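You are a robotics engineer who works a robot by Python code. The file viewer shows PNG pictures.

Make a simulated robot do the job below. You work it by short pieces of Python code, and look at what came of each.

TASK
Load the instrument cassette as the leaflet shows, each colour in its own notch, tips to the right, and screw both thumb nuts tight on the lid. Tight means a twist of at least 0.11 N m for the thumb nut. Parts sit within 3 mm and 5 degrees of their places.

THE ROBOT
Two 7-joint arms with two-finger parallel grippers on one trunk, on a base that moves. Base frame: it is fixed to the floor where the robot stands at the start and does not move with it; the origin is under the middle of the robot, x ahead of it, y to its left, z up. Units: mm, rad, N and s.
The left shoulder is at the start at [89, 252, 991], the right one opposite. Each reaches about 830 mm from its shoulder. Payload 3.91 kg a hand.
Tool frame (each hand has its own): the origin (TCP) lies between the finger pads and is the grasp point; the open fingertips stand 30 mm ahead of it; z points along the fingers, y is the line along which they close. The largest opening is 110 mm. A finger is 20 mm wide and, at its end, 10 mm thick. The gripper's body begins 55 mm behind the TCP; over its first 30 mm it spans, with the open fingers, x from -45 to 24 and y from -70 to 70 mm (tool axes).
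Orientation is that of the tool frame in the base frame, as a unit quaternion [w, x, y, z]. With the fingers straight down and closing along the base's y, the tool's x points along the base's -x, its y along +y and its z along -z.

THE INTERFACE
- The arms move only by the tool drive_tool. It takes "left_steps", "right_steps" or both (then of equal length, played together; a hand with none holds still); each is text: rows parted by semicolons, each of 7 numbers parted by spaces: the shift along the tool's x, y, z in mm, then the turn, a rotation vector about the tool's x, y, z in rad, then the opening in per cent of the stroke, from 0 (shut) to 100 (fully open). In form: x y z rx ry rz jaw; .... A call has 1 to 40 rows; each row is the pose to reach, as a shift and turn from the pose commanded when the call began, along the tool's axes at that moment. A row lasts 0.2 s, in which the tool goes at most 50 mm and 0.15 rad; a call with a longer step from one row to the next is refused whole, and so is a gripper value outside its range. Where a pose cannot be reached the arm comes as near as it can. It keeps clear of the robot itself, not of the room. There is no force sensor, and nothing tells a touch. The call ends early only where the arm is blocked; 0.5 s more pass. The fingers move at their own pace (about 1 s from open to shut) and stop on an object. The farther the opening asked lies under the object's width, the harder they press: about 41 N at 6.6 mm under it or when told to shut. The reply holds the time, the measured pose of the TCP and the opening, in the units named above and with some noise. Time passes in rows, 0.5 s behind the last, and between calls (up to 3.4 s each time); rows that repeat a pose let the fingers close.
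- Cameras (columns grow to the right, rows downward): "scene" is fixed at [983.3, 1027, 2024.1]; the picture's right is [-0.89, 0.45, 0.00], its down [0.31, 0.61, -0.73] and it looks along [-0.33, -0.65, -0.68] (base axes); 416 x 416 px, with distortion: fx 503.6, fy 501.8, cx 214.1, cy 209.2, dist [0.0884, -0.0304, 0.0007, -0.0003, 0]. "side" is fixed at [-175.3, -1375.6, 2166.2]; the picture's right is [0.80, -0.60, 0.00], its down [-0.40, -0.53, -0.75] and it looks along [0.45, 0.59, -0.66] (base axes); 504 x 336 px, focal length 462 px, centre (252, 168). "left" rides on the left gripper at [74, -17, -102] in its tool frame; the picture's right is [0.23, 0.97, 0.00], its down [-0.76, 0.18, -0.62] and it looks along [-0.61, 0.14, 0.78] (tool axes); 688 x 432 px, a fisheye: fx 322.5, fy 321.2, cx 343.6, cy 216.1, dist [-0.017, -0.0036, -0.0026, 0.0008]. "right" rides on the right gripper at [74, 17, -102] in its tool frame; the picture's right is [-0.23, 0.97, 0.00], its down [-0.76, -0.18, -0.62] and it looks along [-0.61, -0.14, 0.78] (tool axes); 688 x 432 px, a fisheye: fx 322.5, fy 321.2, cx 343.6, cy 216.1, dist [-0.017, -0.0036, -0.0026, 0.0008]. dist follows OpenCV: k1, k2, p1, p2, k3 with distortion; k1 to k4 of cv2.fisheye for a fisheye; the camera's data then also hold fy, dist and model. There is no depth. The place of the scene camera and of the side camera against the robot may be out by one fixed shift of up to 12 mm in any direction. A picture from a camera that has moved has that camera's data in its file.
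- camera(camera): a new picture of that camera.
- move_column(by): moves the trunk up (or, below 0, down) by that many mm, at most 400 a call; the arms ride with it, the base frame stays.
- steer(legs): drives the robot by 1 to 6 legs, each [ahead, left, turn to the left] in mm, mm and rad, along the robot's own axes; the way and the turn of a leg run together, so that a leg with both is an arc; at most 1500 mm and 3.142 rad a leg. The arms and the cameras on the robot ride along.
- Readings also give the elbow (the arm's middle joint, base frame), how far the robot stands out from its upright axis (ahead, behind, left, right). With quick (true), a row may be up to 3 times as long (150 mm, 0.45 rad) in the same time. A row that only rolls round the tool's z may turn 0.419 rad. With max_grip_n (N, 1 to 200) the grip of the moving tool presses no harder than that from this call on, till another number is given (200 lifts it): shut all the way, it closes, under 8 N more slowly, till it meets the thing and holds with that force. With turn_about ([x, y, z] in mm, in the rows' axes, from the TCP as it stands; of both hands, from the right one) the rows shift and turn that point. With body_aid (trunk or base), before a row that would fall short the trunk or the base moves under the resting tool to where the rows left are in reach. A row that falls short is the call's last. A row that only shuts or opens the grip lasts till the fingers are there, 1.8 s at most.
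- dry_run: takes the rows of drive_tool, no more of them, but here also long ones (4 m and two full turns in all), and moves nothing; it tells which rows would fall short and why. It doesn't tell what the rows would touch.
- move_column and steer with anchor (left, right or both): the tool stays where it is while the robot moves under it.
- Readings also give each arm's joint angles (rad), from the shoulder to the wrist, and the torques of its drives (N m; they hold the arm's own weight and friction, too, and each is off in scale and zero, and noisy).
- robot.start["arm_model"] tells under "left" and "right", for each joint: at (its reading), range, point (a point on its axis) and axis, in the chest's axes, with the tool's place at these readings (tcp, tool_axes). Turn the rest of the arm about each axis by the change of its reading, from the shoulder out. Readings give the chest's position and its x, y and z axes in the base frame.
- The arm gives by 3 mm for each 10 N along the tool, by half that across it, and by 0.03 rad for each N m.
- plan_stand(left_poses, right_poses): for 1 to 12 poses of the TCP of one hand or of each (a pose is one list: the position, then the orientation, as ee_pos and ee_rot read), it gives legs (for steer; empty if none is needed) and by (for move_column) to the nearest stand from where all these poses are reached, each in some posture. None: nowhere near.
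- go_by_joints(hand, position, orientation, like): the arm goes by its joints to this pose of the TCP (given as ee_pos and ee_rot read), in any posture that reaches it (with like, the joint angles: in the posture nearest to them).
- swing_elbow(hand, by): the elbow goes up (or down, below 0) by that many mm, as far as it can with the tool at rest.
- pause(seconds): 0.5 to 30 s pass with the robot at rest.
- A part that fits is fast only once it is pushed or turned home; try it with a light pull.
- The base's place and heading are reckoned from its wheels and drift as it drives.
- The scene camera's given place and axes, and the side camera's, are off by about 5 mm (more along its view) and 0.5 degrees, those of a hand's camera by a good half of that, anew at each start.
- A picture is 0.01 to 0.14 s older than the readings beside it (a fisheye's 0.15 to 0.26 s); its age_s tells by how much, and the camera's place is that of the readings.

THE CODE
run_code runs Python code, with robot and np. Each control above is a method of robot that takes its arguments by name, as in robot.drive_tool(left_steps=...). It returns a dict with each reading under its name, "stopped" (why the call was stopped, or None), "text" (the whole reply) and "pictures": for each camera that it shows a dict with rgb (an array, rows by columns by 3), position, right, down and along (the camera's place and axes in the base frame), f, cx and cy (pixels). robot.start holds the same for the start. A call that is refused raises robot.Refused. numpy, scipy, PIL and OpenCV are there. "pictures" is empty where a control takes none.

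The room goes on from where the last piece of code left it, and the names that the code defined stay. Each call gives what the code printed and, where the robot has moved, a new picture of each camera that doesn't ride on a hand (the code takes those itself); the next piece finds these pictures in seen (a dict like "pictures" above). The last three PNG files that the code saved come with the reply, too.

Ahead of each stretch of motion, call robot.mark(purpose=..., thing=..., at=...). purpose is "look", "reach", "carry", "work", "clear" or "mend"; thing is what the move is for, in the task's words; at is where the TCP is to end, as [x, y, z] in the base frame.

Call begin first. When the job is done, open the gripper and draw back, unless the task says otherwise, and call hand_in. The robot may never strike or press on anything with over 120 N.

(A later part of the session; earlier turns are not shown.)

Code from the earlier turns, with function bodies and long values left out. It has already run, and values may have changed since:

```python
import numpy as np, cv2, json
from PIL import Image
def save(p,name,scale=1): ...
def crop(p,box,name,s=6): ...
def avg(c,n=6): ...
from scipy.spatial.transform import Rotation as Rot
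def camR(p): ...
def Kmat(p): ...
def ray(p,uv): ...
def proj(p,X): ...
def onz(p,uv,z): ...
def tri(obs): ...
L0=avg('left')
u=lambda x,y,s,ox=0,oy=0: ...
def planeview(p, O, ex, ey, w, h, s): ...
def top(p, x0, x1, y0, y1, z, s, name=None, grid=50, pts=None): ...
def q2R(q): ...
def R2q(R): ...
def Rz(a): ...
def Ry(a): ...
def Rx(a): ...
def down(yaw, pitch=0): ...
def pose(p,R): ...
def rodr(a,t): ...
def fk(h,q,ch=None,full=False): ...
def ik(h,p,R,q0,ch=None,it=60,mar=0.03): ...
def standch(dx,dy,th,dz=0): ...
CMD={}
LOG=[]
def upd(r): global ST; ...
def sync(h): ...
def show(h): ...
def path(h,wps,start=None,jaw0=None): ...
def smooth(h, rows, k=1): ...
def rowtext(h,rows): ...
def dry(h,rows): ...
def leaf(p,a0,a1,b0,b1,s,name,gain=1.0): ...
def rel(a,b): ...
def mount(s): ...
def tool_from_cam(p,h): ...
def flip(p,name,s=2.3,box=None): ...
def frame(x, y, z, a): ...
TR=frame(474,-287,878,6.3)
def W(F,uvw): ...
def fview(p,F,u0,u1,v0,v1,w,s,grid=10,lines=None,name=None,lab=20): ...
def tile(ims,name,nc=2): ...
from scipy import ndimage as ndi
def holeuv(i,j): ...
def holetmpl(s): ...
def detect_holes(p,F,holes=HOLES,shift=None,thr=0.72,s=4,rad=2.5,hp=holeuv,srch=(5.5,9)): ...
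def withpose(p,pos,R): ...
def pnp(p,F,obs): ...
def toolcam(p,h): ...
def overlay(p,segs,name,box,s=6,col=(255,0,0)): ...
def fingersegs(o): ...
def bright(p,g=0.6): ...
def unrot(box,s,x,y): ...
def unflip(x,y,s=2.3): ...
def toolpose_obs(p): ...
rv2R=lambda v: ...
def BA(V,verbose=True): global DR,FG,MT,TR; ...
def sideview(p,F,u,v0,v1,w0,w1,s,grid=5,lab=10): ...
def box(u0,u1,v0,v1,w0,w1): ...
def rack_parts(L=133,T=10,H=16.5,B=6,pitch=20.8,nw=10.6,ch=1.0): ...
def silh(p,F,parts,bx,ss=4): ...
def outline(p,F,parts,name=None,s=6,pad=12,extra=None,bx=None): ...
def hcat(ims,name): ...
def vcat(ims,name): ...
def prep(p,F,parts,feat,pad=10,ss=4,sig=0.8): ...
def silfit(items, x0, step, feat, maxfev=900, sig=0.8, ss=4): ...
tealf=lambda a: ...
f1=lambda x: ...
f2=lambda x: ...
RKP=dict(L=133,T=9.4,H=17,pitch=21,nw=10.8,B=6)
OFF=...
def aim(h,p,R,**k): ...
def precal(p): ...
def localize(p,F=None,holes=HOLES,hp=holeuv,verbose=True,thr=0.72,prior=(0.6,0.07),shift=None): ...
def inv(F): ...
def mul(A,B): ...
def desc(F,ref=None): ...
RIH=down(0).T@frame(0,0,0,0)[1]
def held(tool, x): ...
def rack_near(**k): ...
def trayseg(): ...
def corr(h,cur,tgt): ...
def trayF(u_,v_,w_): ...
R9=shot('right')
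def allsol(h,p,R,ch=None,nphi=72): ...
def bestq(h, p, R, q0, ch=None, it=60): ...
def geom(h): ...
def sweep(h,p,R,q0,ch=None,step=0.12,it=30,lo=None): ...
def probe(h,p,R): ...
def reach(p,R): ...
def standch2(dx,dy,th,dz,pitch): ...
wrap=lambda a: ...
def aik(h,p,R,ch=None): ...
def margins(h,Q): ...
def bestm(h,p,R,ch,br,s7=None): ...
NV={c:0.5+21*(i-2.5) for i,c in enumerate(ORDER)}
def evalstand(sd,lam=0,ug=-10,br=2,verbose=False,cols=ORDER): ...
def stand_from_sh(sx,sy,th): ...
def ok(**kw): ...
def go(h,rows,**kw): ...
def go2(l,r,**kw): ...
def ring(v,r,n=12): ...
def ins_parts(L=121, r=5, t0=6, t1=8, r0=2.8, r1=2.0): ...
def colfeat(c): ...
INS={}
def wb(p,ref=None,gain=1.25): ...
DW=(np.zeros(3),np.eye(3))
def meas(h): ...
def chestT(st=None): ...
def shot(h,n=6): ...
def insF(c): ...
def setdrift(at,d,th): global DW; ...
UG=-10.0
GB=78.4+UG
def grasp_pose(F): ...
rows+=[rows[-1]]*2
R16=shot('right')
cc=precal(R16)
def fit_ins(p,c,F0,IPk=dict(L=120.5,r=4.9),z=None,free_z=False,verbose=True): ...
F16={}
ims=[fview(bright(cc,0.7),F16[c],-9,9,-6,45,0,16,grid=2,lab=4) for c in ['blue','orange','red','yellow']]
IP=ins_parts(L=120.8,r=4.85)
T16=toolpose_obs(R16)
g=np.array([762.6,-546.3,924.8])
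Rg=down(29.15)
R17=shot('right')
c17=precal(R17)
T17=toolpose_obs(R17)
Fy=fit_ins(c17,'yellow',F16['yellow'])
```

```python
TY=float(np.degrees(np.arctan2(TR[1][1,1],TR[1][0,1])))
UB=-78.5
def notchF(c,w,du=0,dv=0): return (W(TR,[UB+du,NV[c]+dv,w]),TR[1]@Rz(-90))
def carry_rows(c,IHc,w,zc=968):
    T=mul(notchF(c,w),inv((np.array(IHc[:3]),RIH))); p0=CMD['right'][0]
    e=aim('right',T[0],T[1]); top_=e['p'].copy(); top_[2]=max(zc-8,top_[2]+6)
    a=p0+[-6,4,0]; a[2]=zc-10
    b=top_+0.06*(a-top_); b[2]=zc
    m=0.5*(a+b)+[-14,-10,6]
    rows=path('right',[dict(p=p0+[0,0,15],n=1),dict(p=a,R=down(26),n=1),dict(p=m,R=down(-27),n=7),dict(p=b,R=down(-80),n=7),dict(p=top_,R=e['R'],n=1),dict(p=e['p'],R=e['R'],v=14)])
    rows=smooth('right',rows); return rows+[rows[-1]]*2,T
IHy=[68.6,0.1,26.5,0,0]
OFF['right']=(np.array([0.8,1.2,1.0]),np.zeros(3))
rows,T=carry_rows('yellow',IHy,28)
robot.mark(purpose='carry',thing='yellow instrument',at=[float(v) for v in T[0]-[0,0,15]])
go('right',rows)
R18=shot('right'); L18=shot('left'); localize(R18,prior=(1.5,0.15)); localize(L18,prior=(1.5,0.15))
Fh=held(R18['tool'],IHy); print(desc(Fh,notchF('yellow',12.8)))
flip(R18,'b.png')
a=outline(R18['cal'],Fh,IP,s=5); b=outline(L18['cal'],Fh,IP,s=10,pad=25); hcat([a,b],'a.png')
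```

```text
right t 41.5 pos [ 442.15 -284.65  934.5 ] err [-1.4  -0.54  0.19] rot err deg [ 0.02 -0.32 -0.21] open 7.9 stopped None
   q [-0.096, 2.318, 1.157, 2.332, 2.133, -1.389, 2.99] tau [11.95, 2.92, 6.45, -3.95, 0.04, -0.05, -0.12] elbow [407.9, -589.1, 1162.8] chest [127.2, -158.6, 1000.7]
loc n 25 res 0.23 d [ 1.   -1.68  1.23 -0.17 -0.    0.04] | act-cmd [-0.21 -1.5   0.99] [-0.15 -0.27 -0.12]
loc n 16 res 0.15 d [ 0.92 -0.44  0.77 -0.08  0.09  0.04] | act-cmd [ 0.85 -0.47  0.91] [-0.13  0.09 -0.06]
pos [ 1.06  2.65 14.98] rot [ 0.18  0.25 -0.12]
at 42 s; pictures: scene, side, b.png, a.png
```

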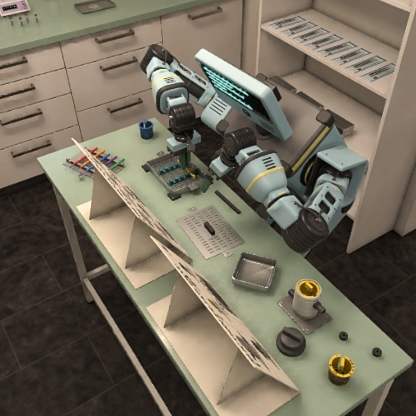

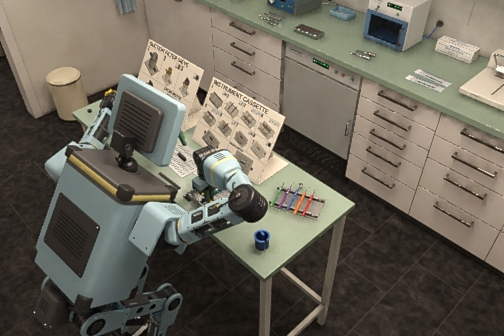

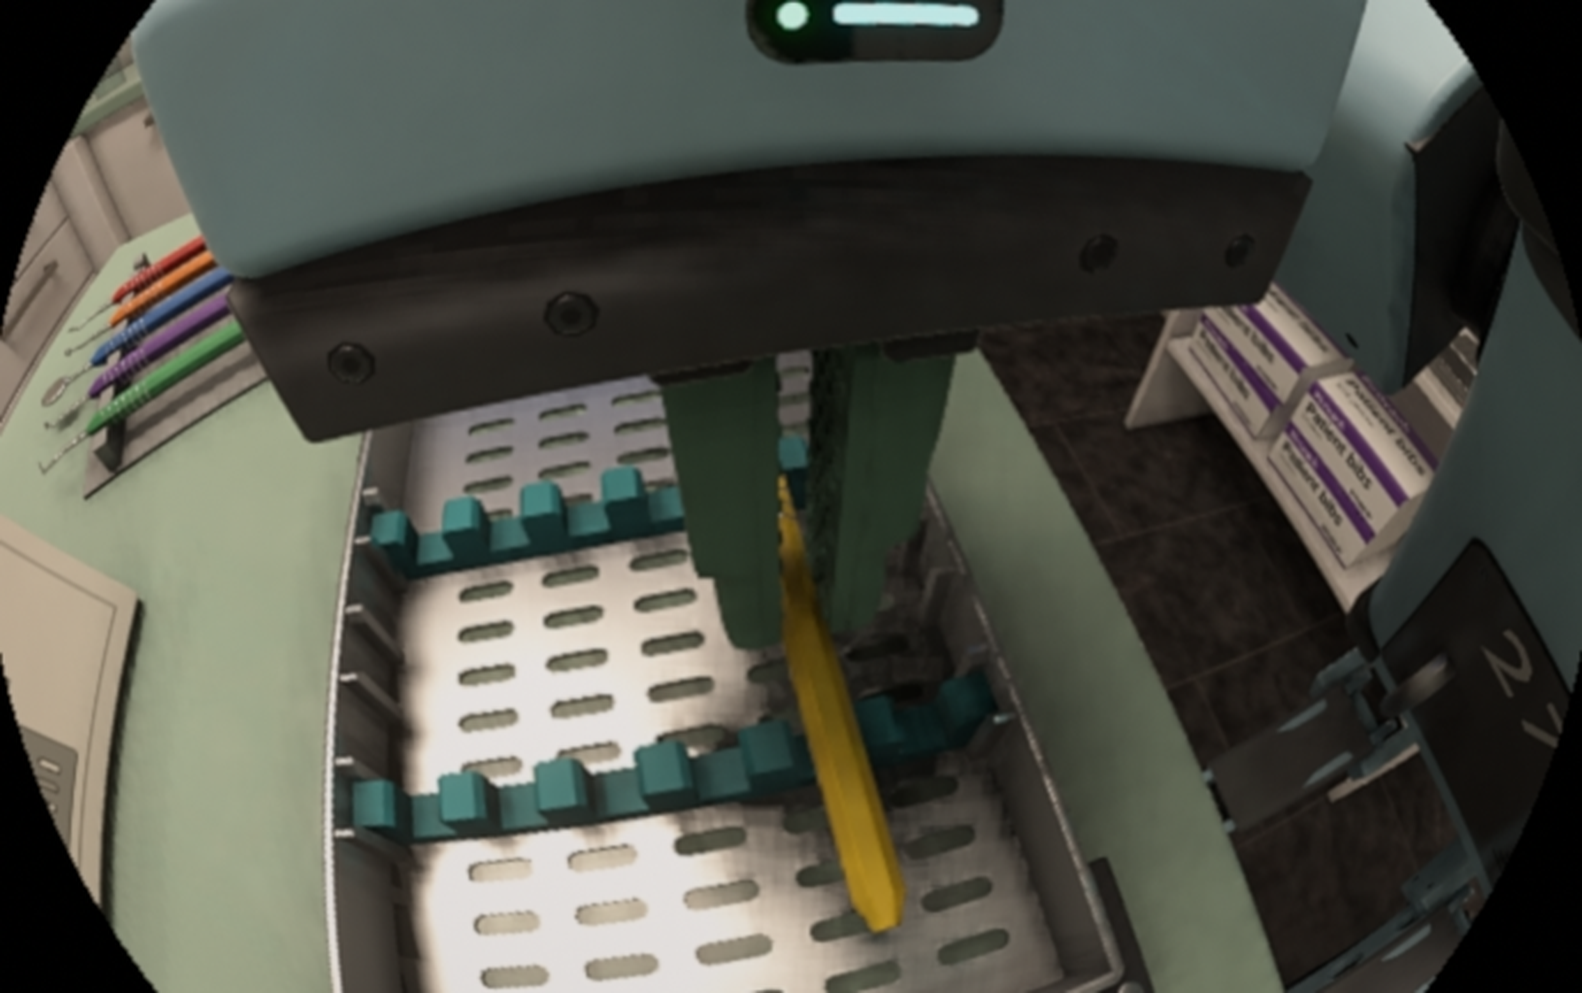

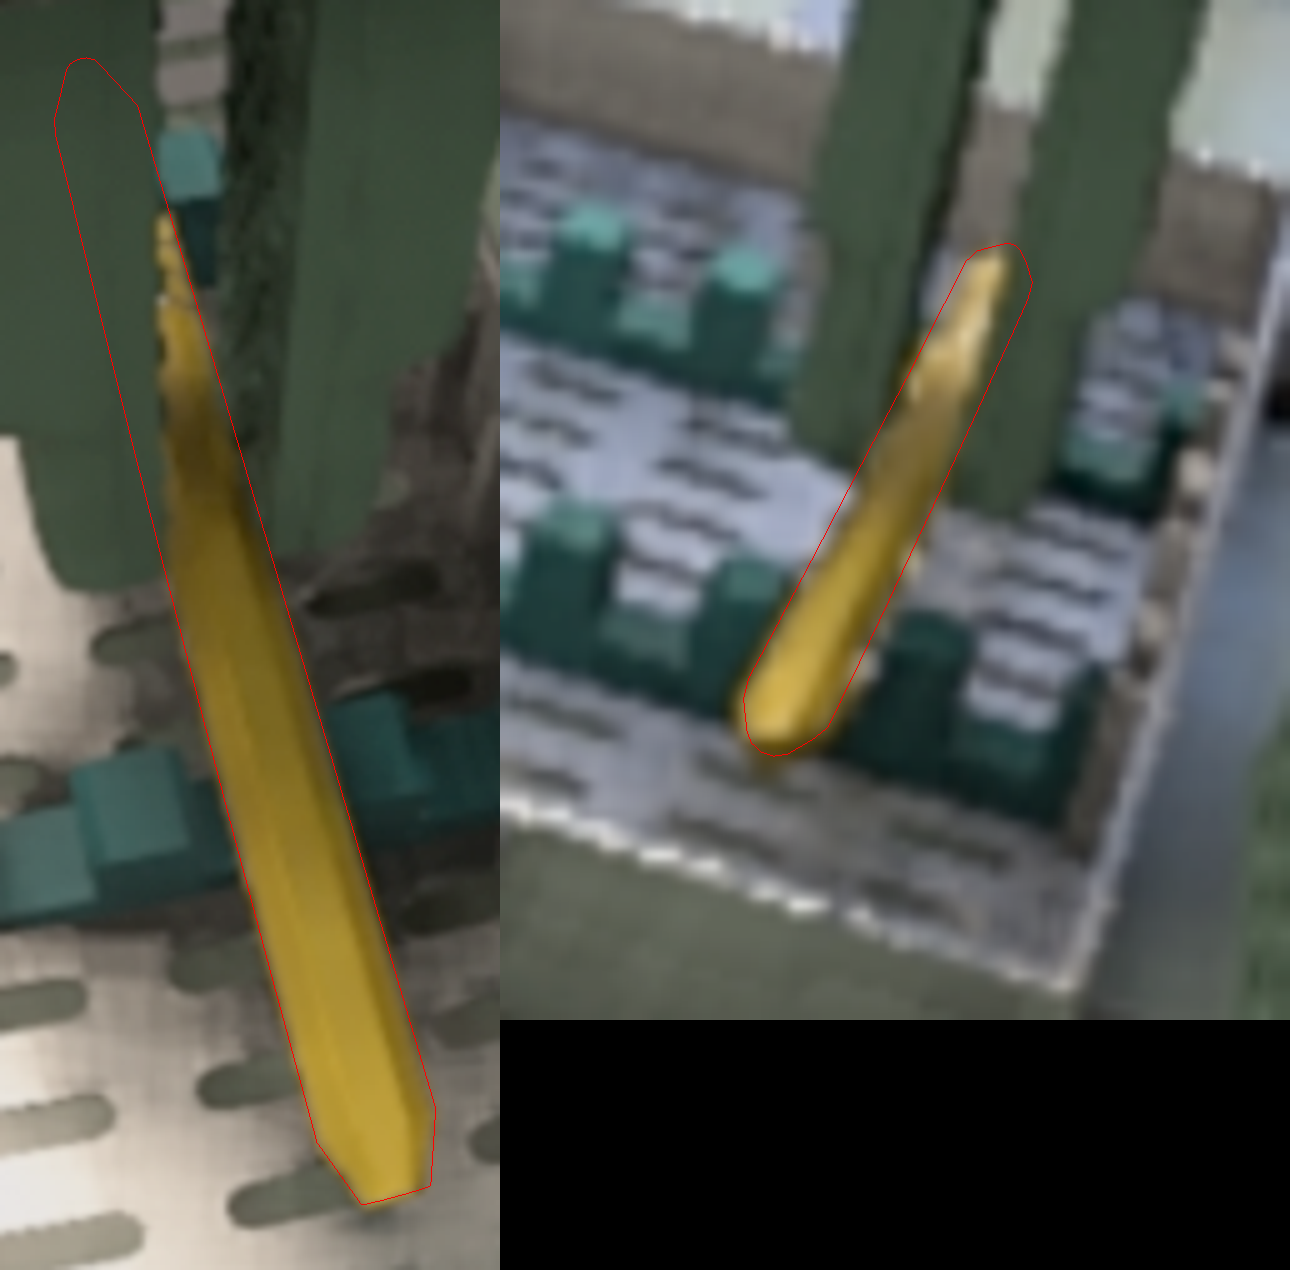

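```python
tealc=lambda a:np.clip(100*((a[...,1]+a[...,2])/2-a[...,0])/(a.sum(-1)+30),0,12).astype(np.float32)*8
RK={}
for nm,u0 in(('L',-35.9),('R',36.1)):
    fn=lambda x:((W(TR,[x[0],x[1],2]),TR[1]@Rz(x[2])),rack_parts(**{**RKP,'nw':x[3],'H':x[4]}))
    x=silfit([(R18['cal'],fn)],[u0,0.5,0,10.8,17],[.4,.4,.2,.3,.4],tealc,maxfev=200); print(nm,x); RK[nm]=fn(x)
vcat([outline(R18['cal'],*RK[k],s=5) for k in RK],'a.png')
def fit_held(p,c,IH0):
    fn=lambda x:(held(p['tool'],[x[0],x[1],IH0[2],x[2],0]),ins_parts(L=120.8,r=x[3])[:5])
    x=silfit([(p['cal'],fn)],[IH0[0],IH0[1],IH0[3],5],[.6,.4,.3,.2],colfeat(c),maxfev=200,sig=1.0)
    return [x[0],x[1],IH0[2],x[2],0]
def report(p,c,IH):
    Fh=held(p['tool'],IH); G=mul(inv(TR),Fh); d=G[1][:,1]
    at=lambda uu:G[0]+d*(uu-G[0][0])/d[0]
    print(c,'butt u %.2f | left rack dv %.2f w %.2f | right rack dv %.2f w %.2f | roll %.2f'%(G[0][0],at(-36)[1]-NV[c],at(-36)[2],at(36)[1]-NV[c],at(36)[2],np.degrees(G[1][1,2])))
    return Fh
IHy=fit_held(R18,'yellow',IHy); print(np.round(IHy,2)); Fh=report(R18,'yellow',IHy)
```

```text
L [-35.89   0.22   0.38  11.28  17.64]
R [36.9   0.83 -0.2  11.36 16.77]
[68.92  0.26 26.5   0.09  0.  ]
yellow butt u -76.17 | left rack dv -1.04 w 27.90 | right rack dv -1.31 w 28.13 | roll -0.25
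at 42 s; pictures: a.png
```

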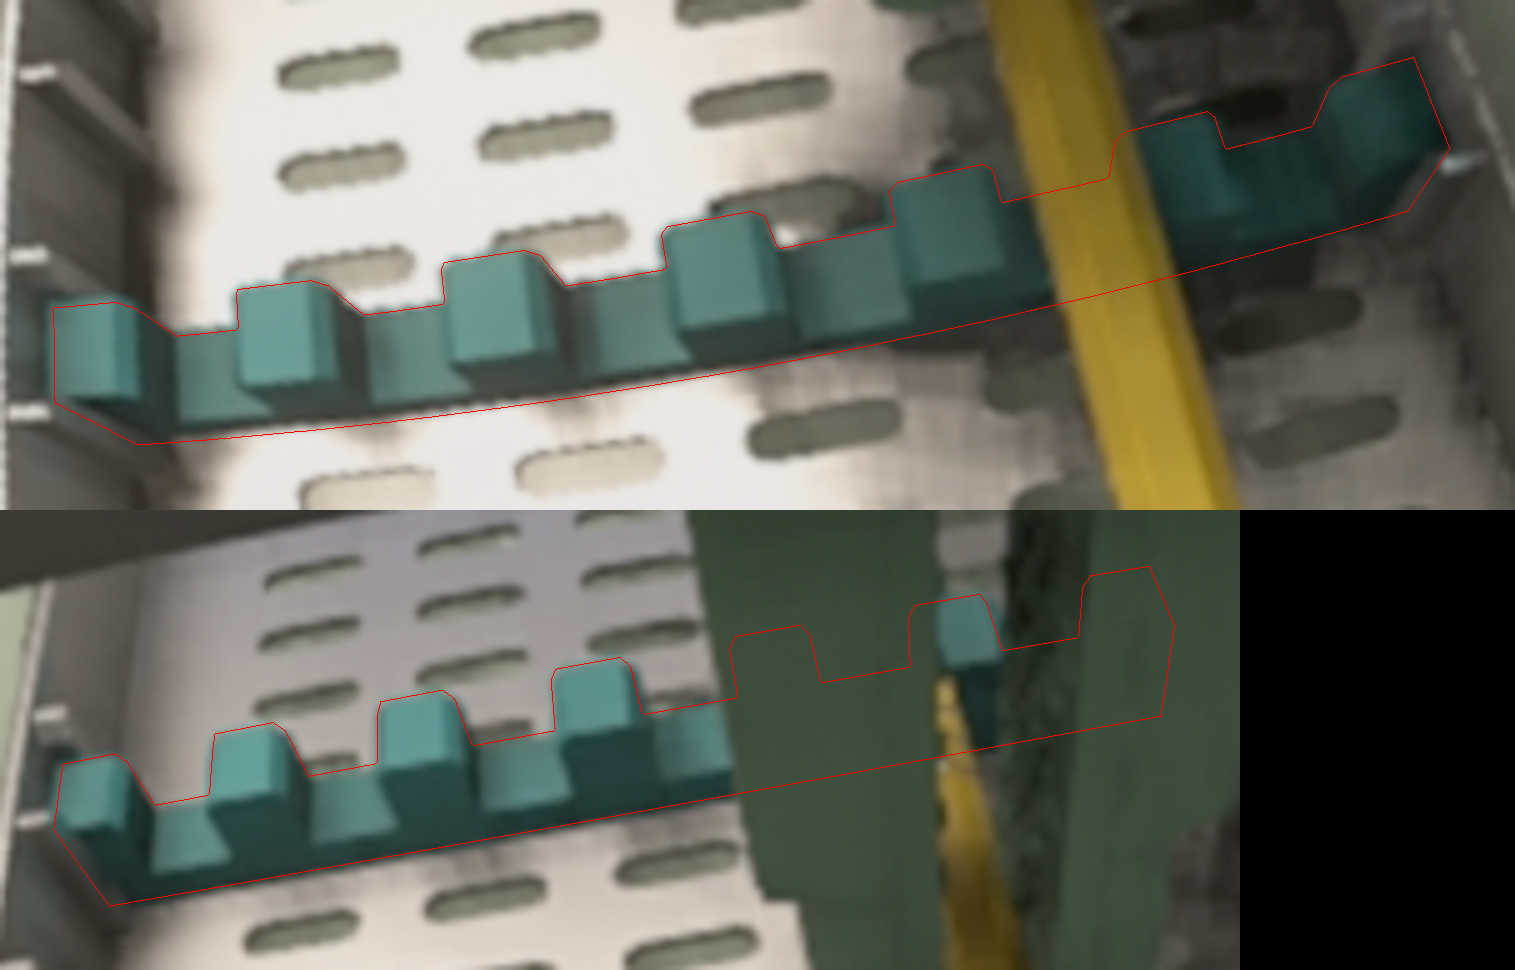

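```python
def notchF(c,w,du=0,dv=0):
    return (W(TR,[UB+du,NV[c]+dv-0.5,w]),TR[1]@Rz(-90+0.38))
c1=corr('right',Fh,notchF('yellow',25)); c2=corr('right',Fh,notchF('yellow',12.2))
go('right',path('right',[dict(p=c1[0],R=c1[1],n=2),dict(p=c2[0],R=c2[1],n=3,hold=2)]))
R19=shot('right'); L19=shot('left'); localize(R19,prior=(1.5,0.15)); localize(L19,prior=(1.5,0.15))
IHn=fit_held(R19,'yellow',IHy); print(np.round(IHn,2)); Fh=report(R19,'yellow',IHn)
a=outline(R19['cal'],Fh,IP,s=5,pad=30); b=outline(L19['cal'],Fh,IP,s=10,pad=25); hcat([a,b],'a.png')
```

```text
right t 43.0 pos [ 443.17 -281.35  921.8 ] err [-1.31  0.37  3.28] rot err deg [-0.48 -0.12 -0.23] open 7.9 stopped None
   q [-0.117, 2.334, 1.138, 2.339, 2.107, -1.361, 2.993] tau [9.82, 3.45, 4.43, -2.65, -0.16, 0.62, -0.06] elbow [413.2, -581.2, 1159.6] chest [126.7, -158.7, 1000.8]
loc n 23 res 0.31 d [ 0.5  -1.32  1.22 -0.53  0.03  0.12] | act-cmd [-0.73 -0.62  4.74] [-0.95 -0.15 -0.16]
loc n 11 res 0.22 d [ 1.4  -0.41  0.27 -0.11 -0.   -0.03] | act-cmd [ 0.82 -0.79  0.74] [-0.13  0.01 -0.23]
[68.88  0.34 26.5   0.2   0.  ]
yellow butt u -79.05 | left rack dv -0.73 w 15.60 | right rack dv -0.44 w 16.58 | roll 0.21
at 43 s; pictures: scene, side, a.png
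```

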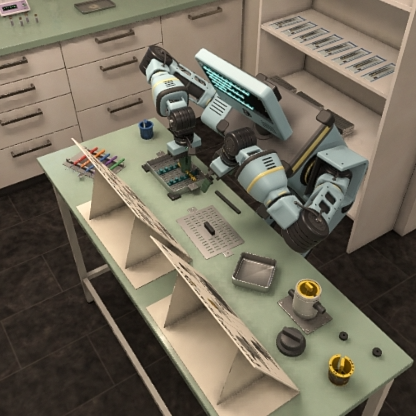

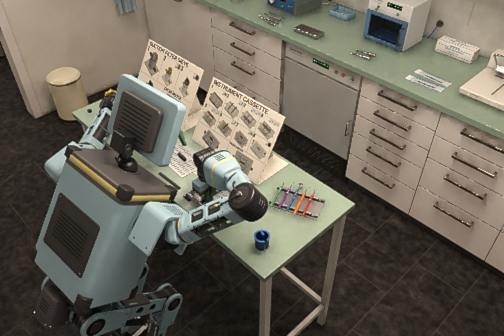

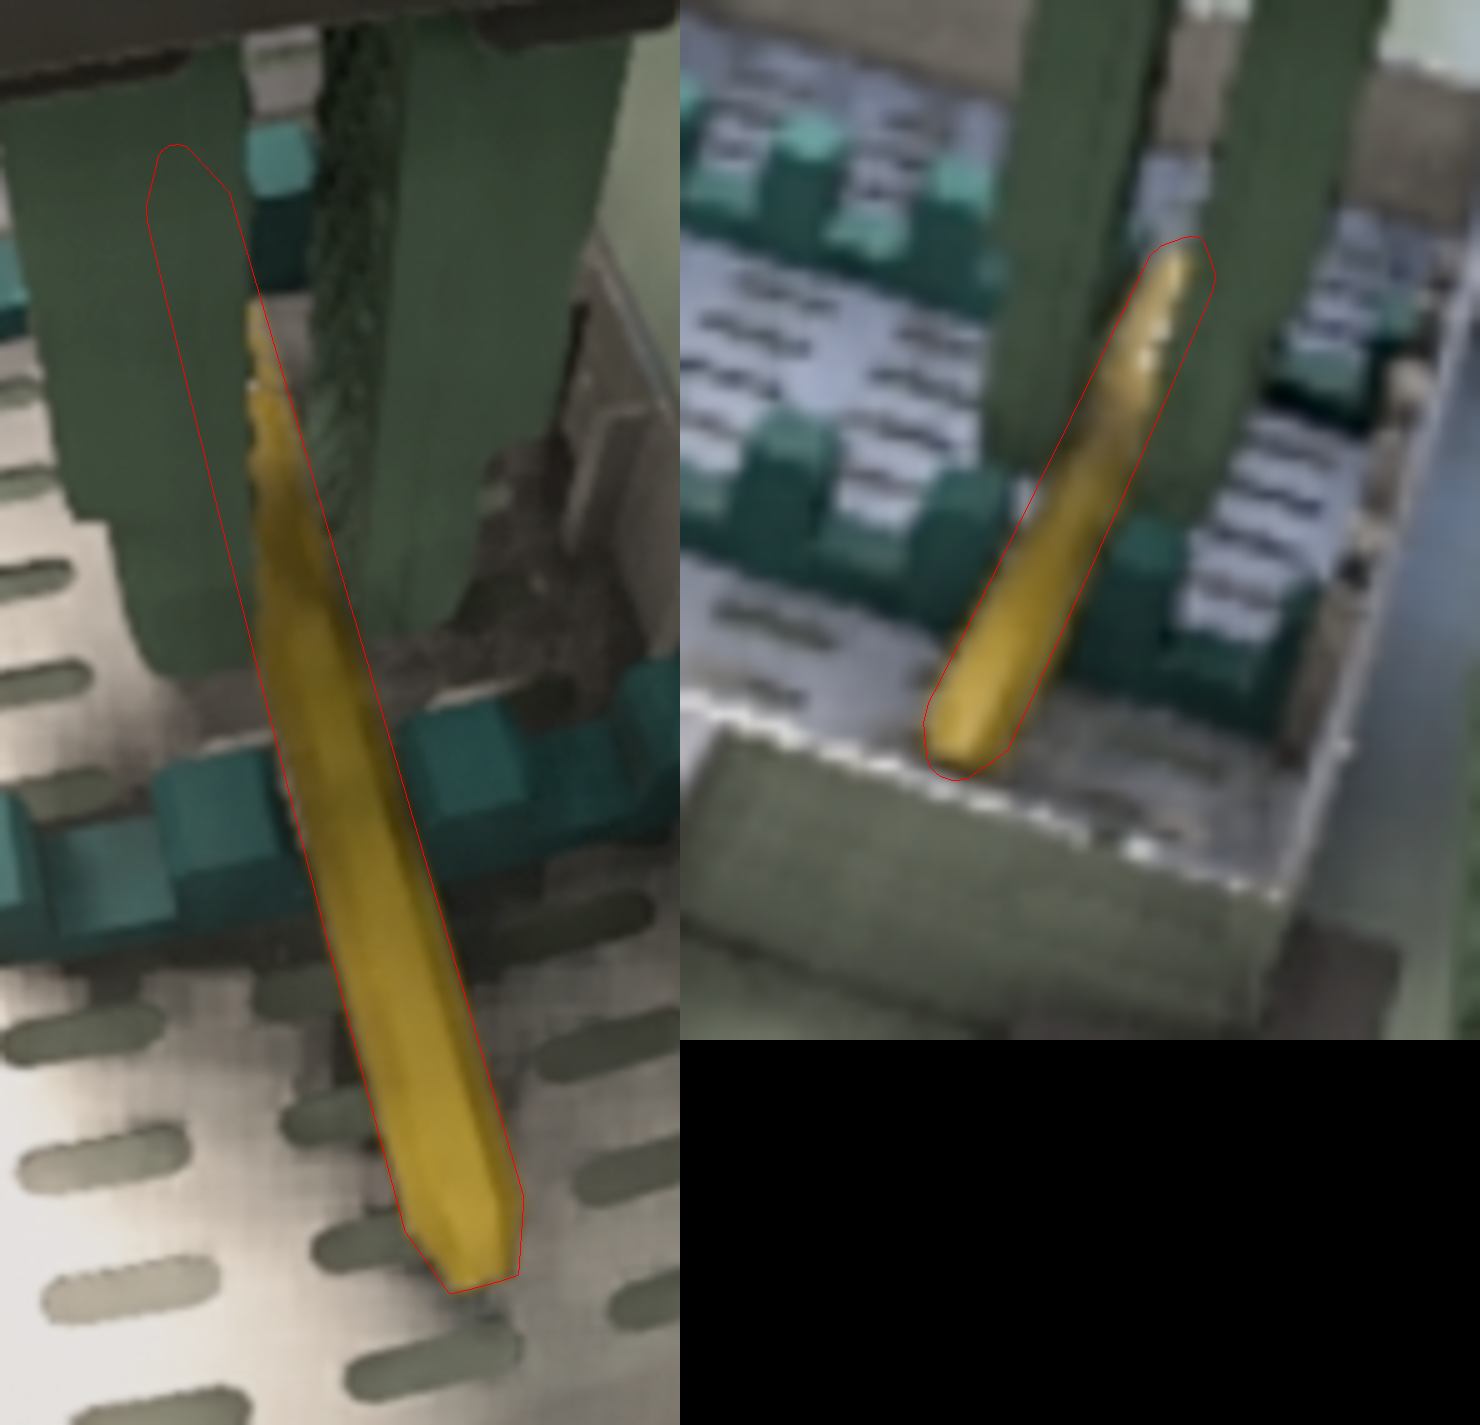

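```python
def zoom(p,c,hw,hh,s,g=0.7):
    c=np.round(c).astype(int); im=Image.fromarray(bright(p,g)['rgb']).crop((c[0]-hw,c[1]-hh,c[0]+hw,c[1]+hh)); return im.resize((im.width*s,im.height*s),Image.BICUBIC).rotate(180)
R16['cal']=cc
Ft=F16['yellow']
ims=[fview(bright(p['cal'],0.8),F_,-18,18,110,170,0,10,grid=5,lab=10) for p,F_ in((R16,F16['yellow']),(R9,insF('yellow')),(L0,insF('yellow')),(R16,F16['blue']),(R9,insF('blue')),(R18,insF('blue')),(R16,F16['green']),(R18,insF('green')))]
tile(ims,'a.png',4)
S2=avg('scene',8); S3=avg('side',8)
a=zoom(S2,proj(S2,W(TR,[0,0,15]))[0],45,40,9,0.9).rotate(180); b=zoom(S3,proj(S3,W(TR,[0,0,15]))[0],45,40,9,0.9).rotate(180); hcat([a,b],'b.png')
```

```text
at 43 s; pictures: a.png, b.png
```

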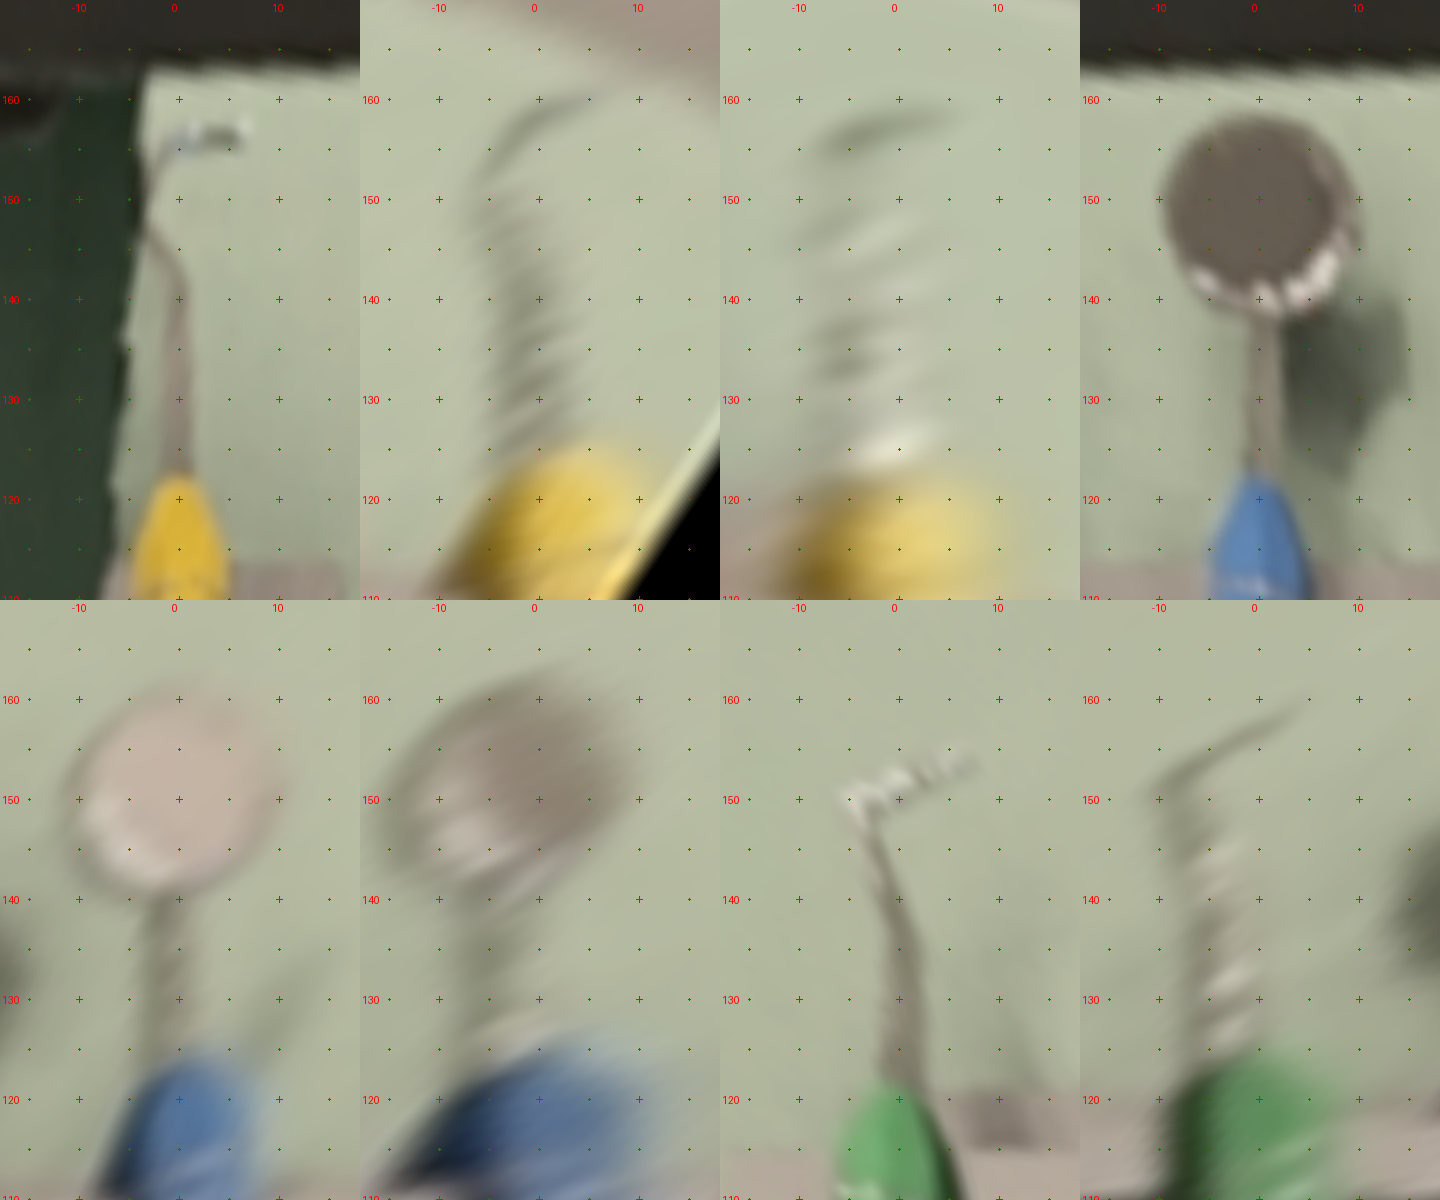

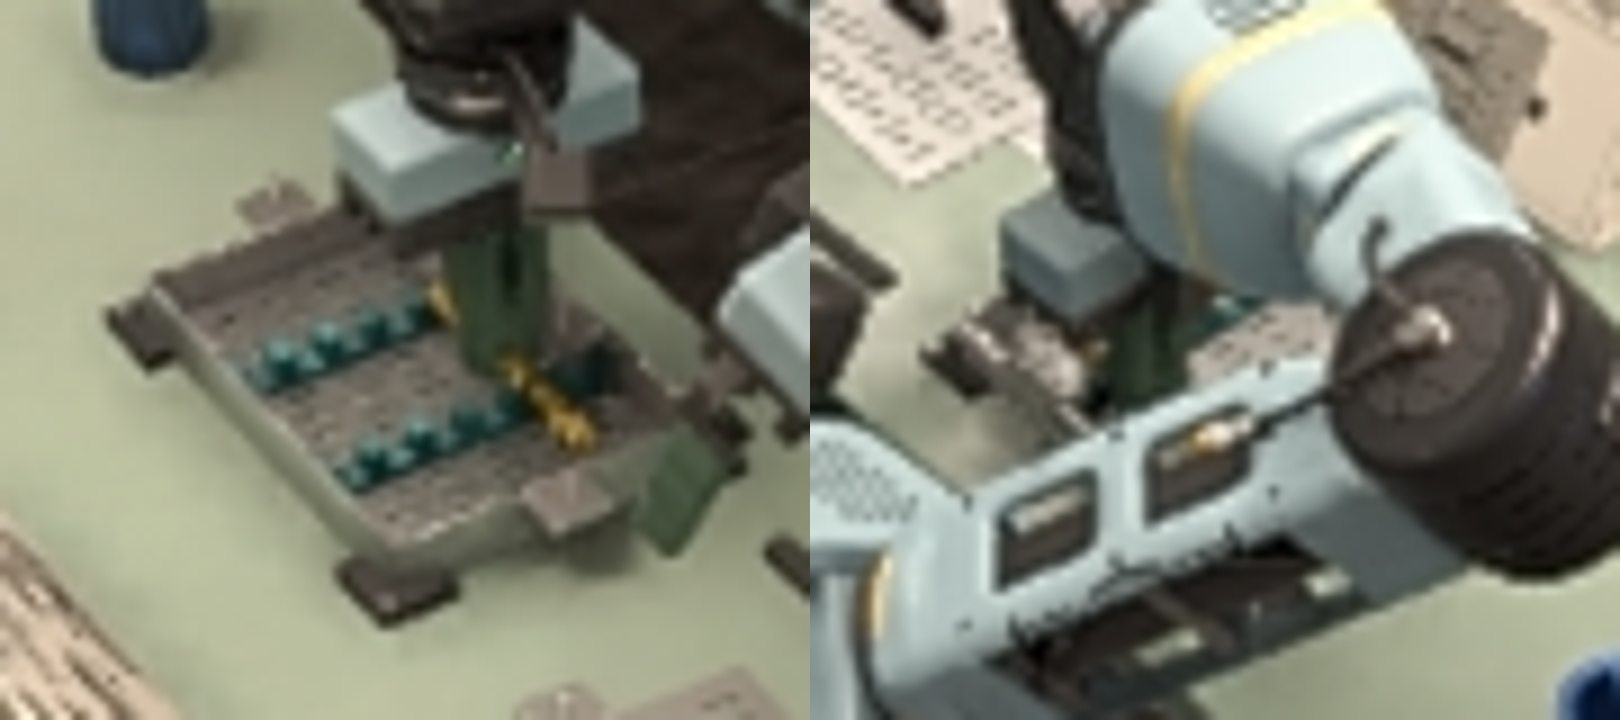

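```python
def outl(p,items,s,bx,g=0.7):
    bx=np.array(bx); a=np.array(Image.fromarray(bright(p,g)['rgb']).crop(tuple(bx)).resize(((bx[2]-bx[0])*s,(bx[3]-bx[1])*s),Image.BICUBIC))
    for F_,parts,col in items:
        m=silh(p,F_,parts,bx,s)>0.6; a[m&~ndi.binary_erosion(m)]=col
    return Image.fromarray(a).rotate(180)
RKL=((W(TR,[-35.9,0.25,2]),TR[1]),rack_parts(**{**RKP,'nw':11.1})); RKR=((W(TR,[36.3,0.8,2]),TR[1]),rack_parts(**{**RKP,'nw':11.1}))
c=proj(L19['cal'],W(TR,[-30,-15,12]))[0].astype(int); bx=[c[0]-55,c[1]-42,c[0]+55,c[1]+42]
a=outl(L19['cal'],[(*RKL,(255,0,0)),(*RKR,(255,0,0)),(Fh,IP,(0,0,255))],14,bx)
a.save('a.png')
outl(R19['cal'],[(*RKL,(255,0,0)),(*RKR,(255,0,0))],4,[240,60,560,270]).save('b.png')
for q in LOG[-3:]: print(q[2][0]-q[1][0],np.degrees(Rot.from_matrix(q[2][1]@q[1][1].T).as_rotvec()),q[4])
print(tool_from_cam(R19,'right')[0])
```

```text
[0.85 1.05 2.39] [0.15 0.02 0.23] [19.34, 4.41, 6.46, -2.36, -0.01, 0.02, -0.07]
[-1.4  -0.54  0.19] [ 0.02 -0.32 -0.21] [11.95, 2.92, 6.45, -3.95, 0.04, -0.05, -0.12]
[-1.31  0.37  3.28] [-0.48 -0.12 -0.23] [9.82, 3.45, 4.43, -2.65, -0.16, 0.62, -0.06]
[ 442.27 -281.71  923.57]
at 43 s; pictures: a.png, b.png
```

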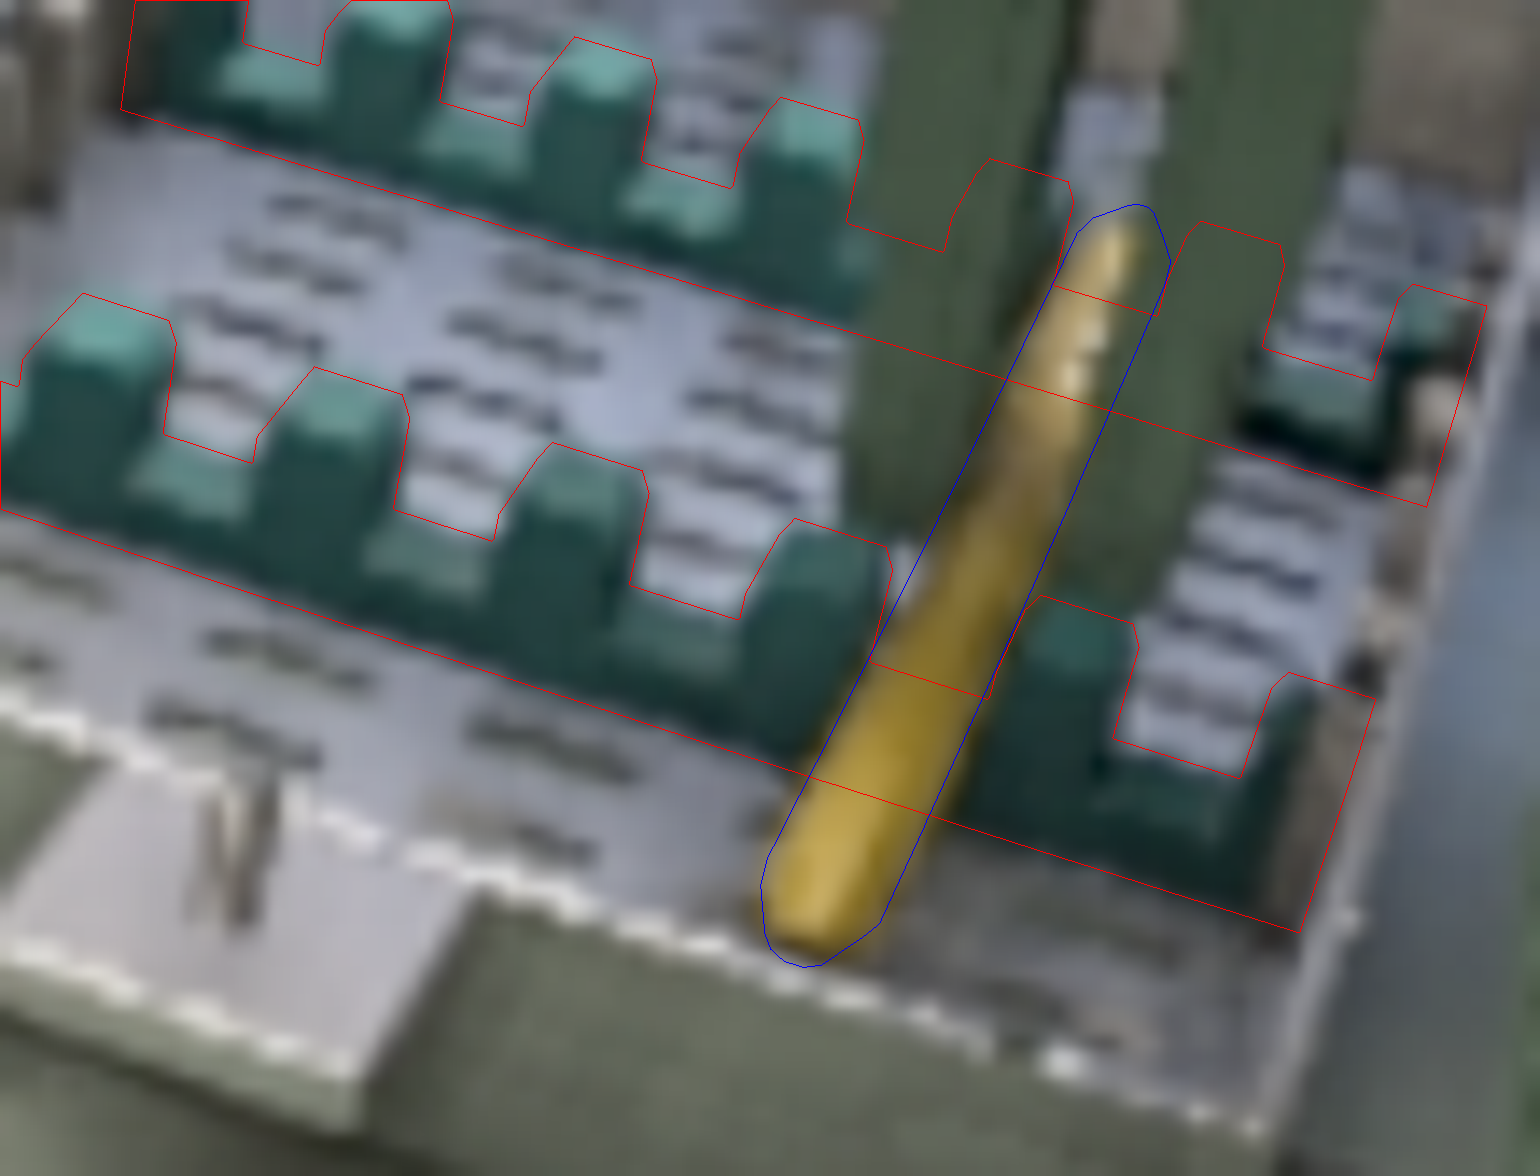

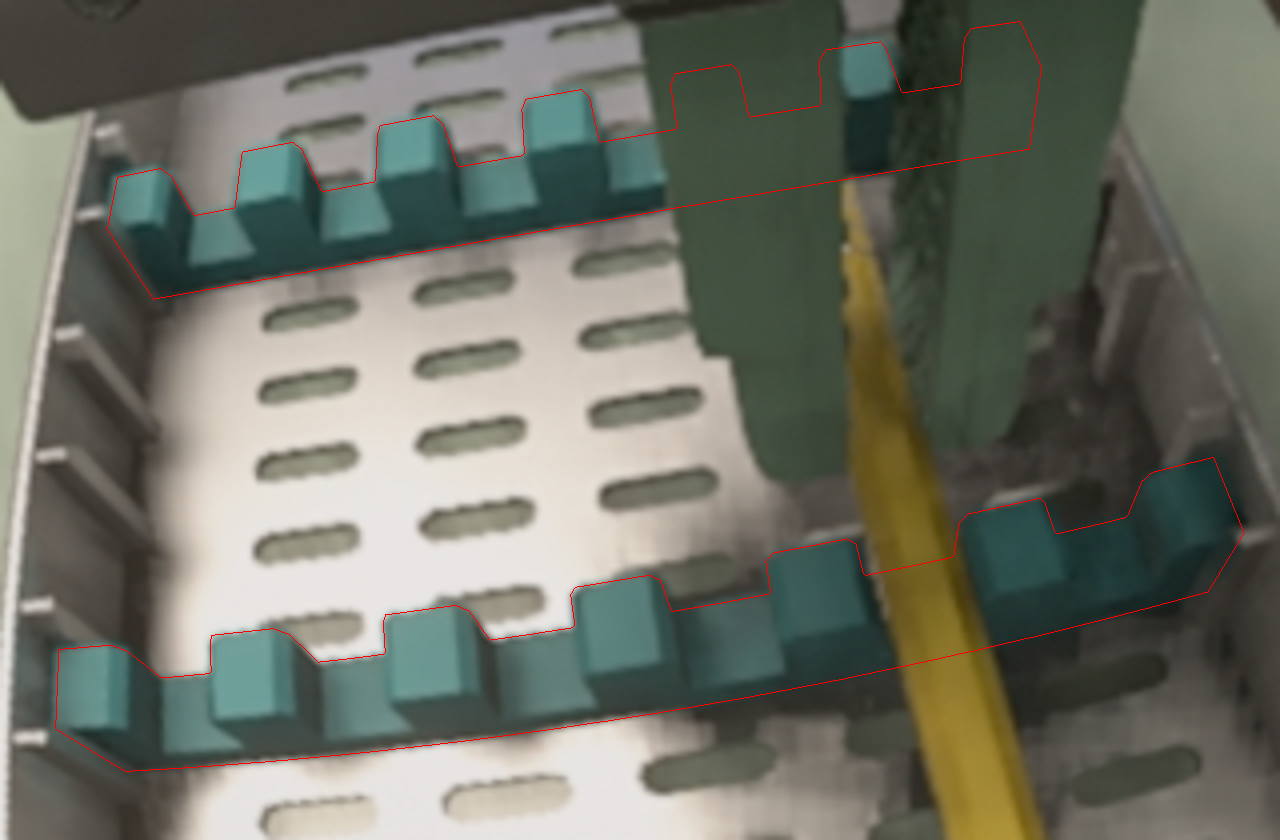

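```python
robot.mark(purpose='work',thing='yellow instrument',at=[443.5,-281.5,920])
p0,R0_=CMD['right']
go('right',path('right',[dict(p=p0+TR[1]@[0,0.7,0],R=Rz(0.15)@R0_,n=1),dict(p=p0+TR[1]@[0,0.7,-1.5],n=2,hold=2)]))
R20=shot('right'); L20=shot('left'); localize(R20,prior=(1.5,0.15)); localize(L20,prior=(1.5,0.15))
IHn=fit_held(R20,'yellow',IHy); print(np.round(IHn,2)); Fh=report(R20,'yellow',IHn)
outl(L19['cal']|{'rgb':L20['rgb']},[(*RKL,(255,0,0)),(*RKR,(255,0,0)),(Fh,IP,(0,0,255))],10,bx).save('a.png')
```

```text
right t 44.1 pos [ 443.66 -281.86  922.7 ] err [-1.51 -0.21  5.68] rot err deg [-0.32 -0.12  0.1 ] open 7.9 stopped None
   q [-0.117, 2.334, 1.136, 2.337, 2.107, -1.36, 2.983] tau [8.53, 2.94, 3.06, -2.77, -0.56, 0.03, -0.11] elbow [414.1, -580.0, 1161.7] chest [127.2, -158.5, 1000.8]
loc n 22 res 0.37 d [ 0.83 -0.89  0.79 -0.63 -0.1   0.02] | act-cmd [-0.9  -0.22  6.25] [-0.95 -0.24  0.14]
loc n 12 res 0.27 d [ 1.62 -0.73 -0.02 -0.09  0.01  0.02] | act-cmd [ 0.89 -0.81  0.52] [-0.12  0.01 -0.18]
[68.85  0.35 26.5   0.22  0.  ]
yellow butt u -79.41 | left rack dv -0.31 w 15.61 | right rack dv 0.52 w 16.61 | roll 0.12
at 44 s; pictures: scene, side, a.png
```

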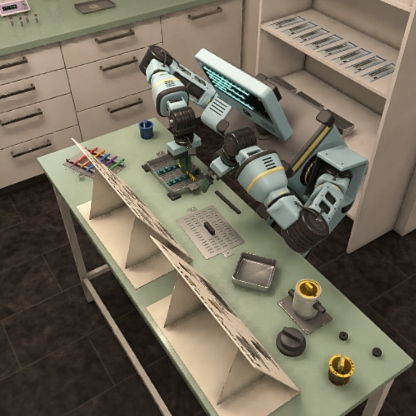

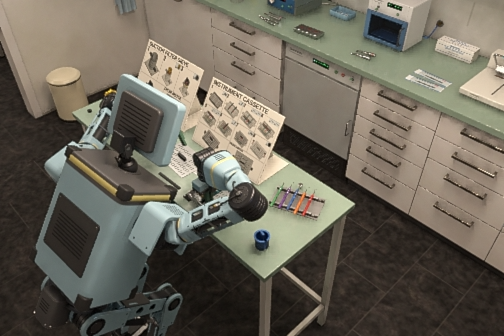

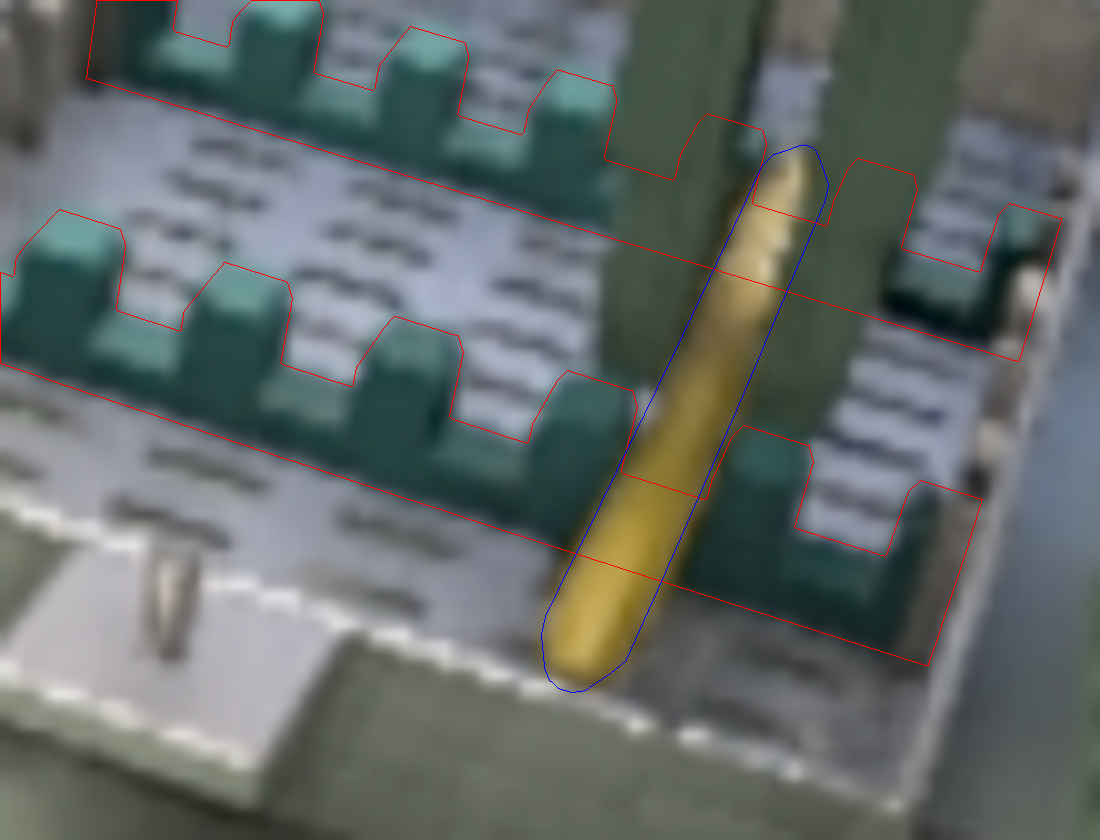

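```python
IP=ins_parts(L=122,r=4.9)
F16={c:fit_ins(cc,c,F16[c],IPk=dict(L=122,r=4.9),z=895.9) for c in F16}
for c in F16: print(c,mul(inv(F16['yellow']),F16[c])[0])
IHy=[68.8,0.35,28.9,0.2,0]
Fh=held(R18['tool'],IHy); c=proj(L18['cal'],Fh[0])[0].astype(int)
outl(L18['cal'],[(*RKL,(255,0,0)),(Fh,IP,(0,0,255))],14,[c[0]-35,c[1]-12,c[0]+25,c[1]+55]).save('a.png')
p0,R0_=CMD['right']
robot.mark(purpose='clear',thing='yellow instrument',at=[float(v) for v in p0+[0,0,30]])
go('right',path('right',[dict(p=p0+[0,0,4.5],n=1),dict(jaw=17,n=1),dict(p=p0+[0,0,32],n=1,hold=2)]))
R21=shot('right'); L21=shot('left'); localize(R21,prior=(1.5,0.15)); localize(L21,prior=(1.5,0.15))
flip(R21,'b.png')
Fs=notchF('yellow',12.8,du=-0.9,dv=0.2)
a=outl(L21['cal'],[(*RKL,(255,0,0)),(*RKR,(255,0,0)),(Fs,IP,(0,0,255))],9,bx); b=outline(R21['cal'],Fs,IP,s=4,pad=25); hcat([a,b],'c.png')
```

```text
green [ 618.69 -443.27   29.2     4.31]
purple [ 637.81 -469.23   29.15    4.81]
blue [ 656.11 -495.6    29.14    4.82]
orange [ 665.72 -527.1    29.12    5.07]
red [ 683.62 -553.87   29.26    4.98]
yellow [ 702.85 -579.53   28.98    5.37]
green [-159.98   -7.6     0.  ]
purple [-128.     -3.45    0.  ]
blue [-96.07  -0.22   0.  ]
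orange [-63.86  -7.07   0.  ]
red [-31.77  -4.39   0.  ]
yellow [0. 0. 0.]
right t 45.5 pos [ 443.97 -280.66  947.3 ] err [-1.2   0.99 -1.72] rot err deg [-0.32 -0.12  0.1 ] open 18.6 stopped None
   q [-0.086, 2.332, 1.185, 2.295, 2.173, -1.421, 2.96] tau [11.73, 3.54, 6.11, -4.24, -0.01, 0.05, -0.08] elbow [406.3, -583.4, 1169.2] chest [126.7, -157.5, 998.7]
loc n 25 res 0.29 d [ 0.49 -1.39  1.35 -0.26 -0.12  0.08] | act-cmd [-1.02 -0.39  0.19] [-0.57 -0.23  0.15]
loc n 14 res 0.22 d [ 1.08 -0.3   0.48 -0.15  0.06 -0.03] | act-cmd [ 1.   -0.62  0.44] [-0.21  0.05 -0.18]
at 45 s; pictures: scene, side, a.png, b.png, c.png
```

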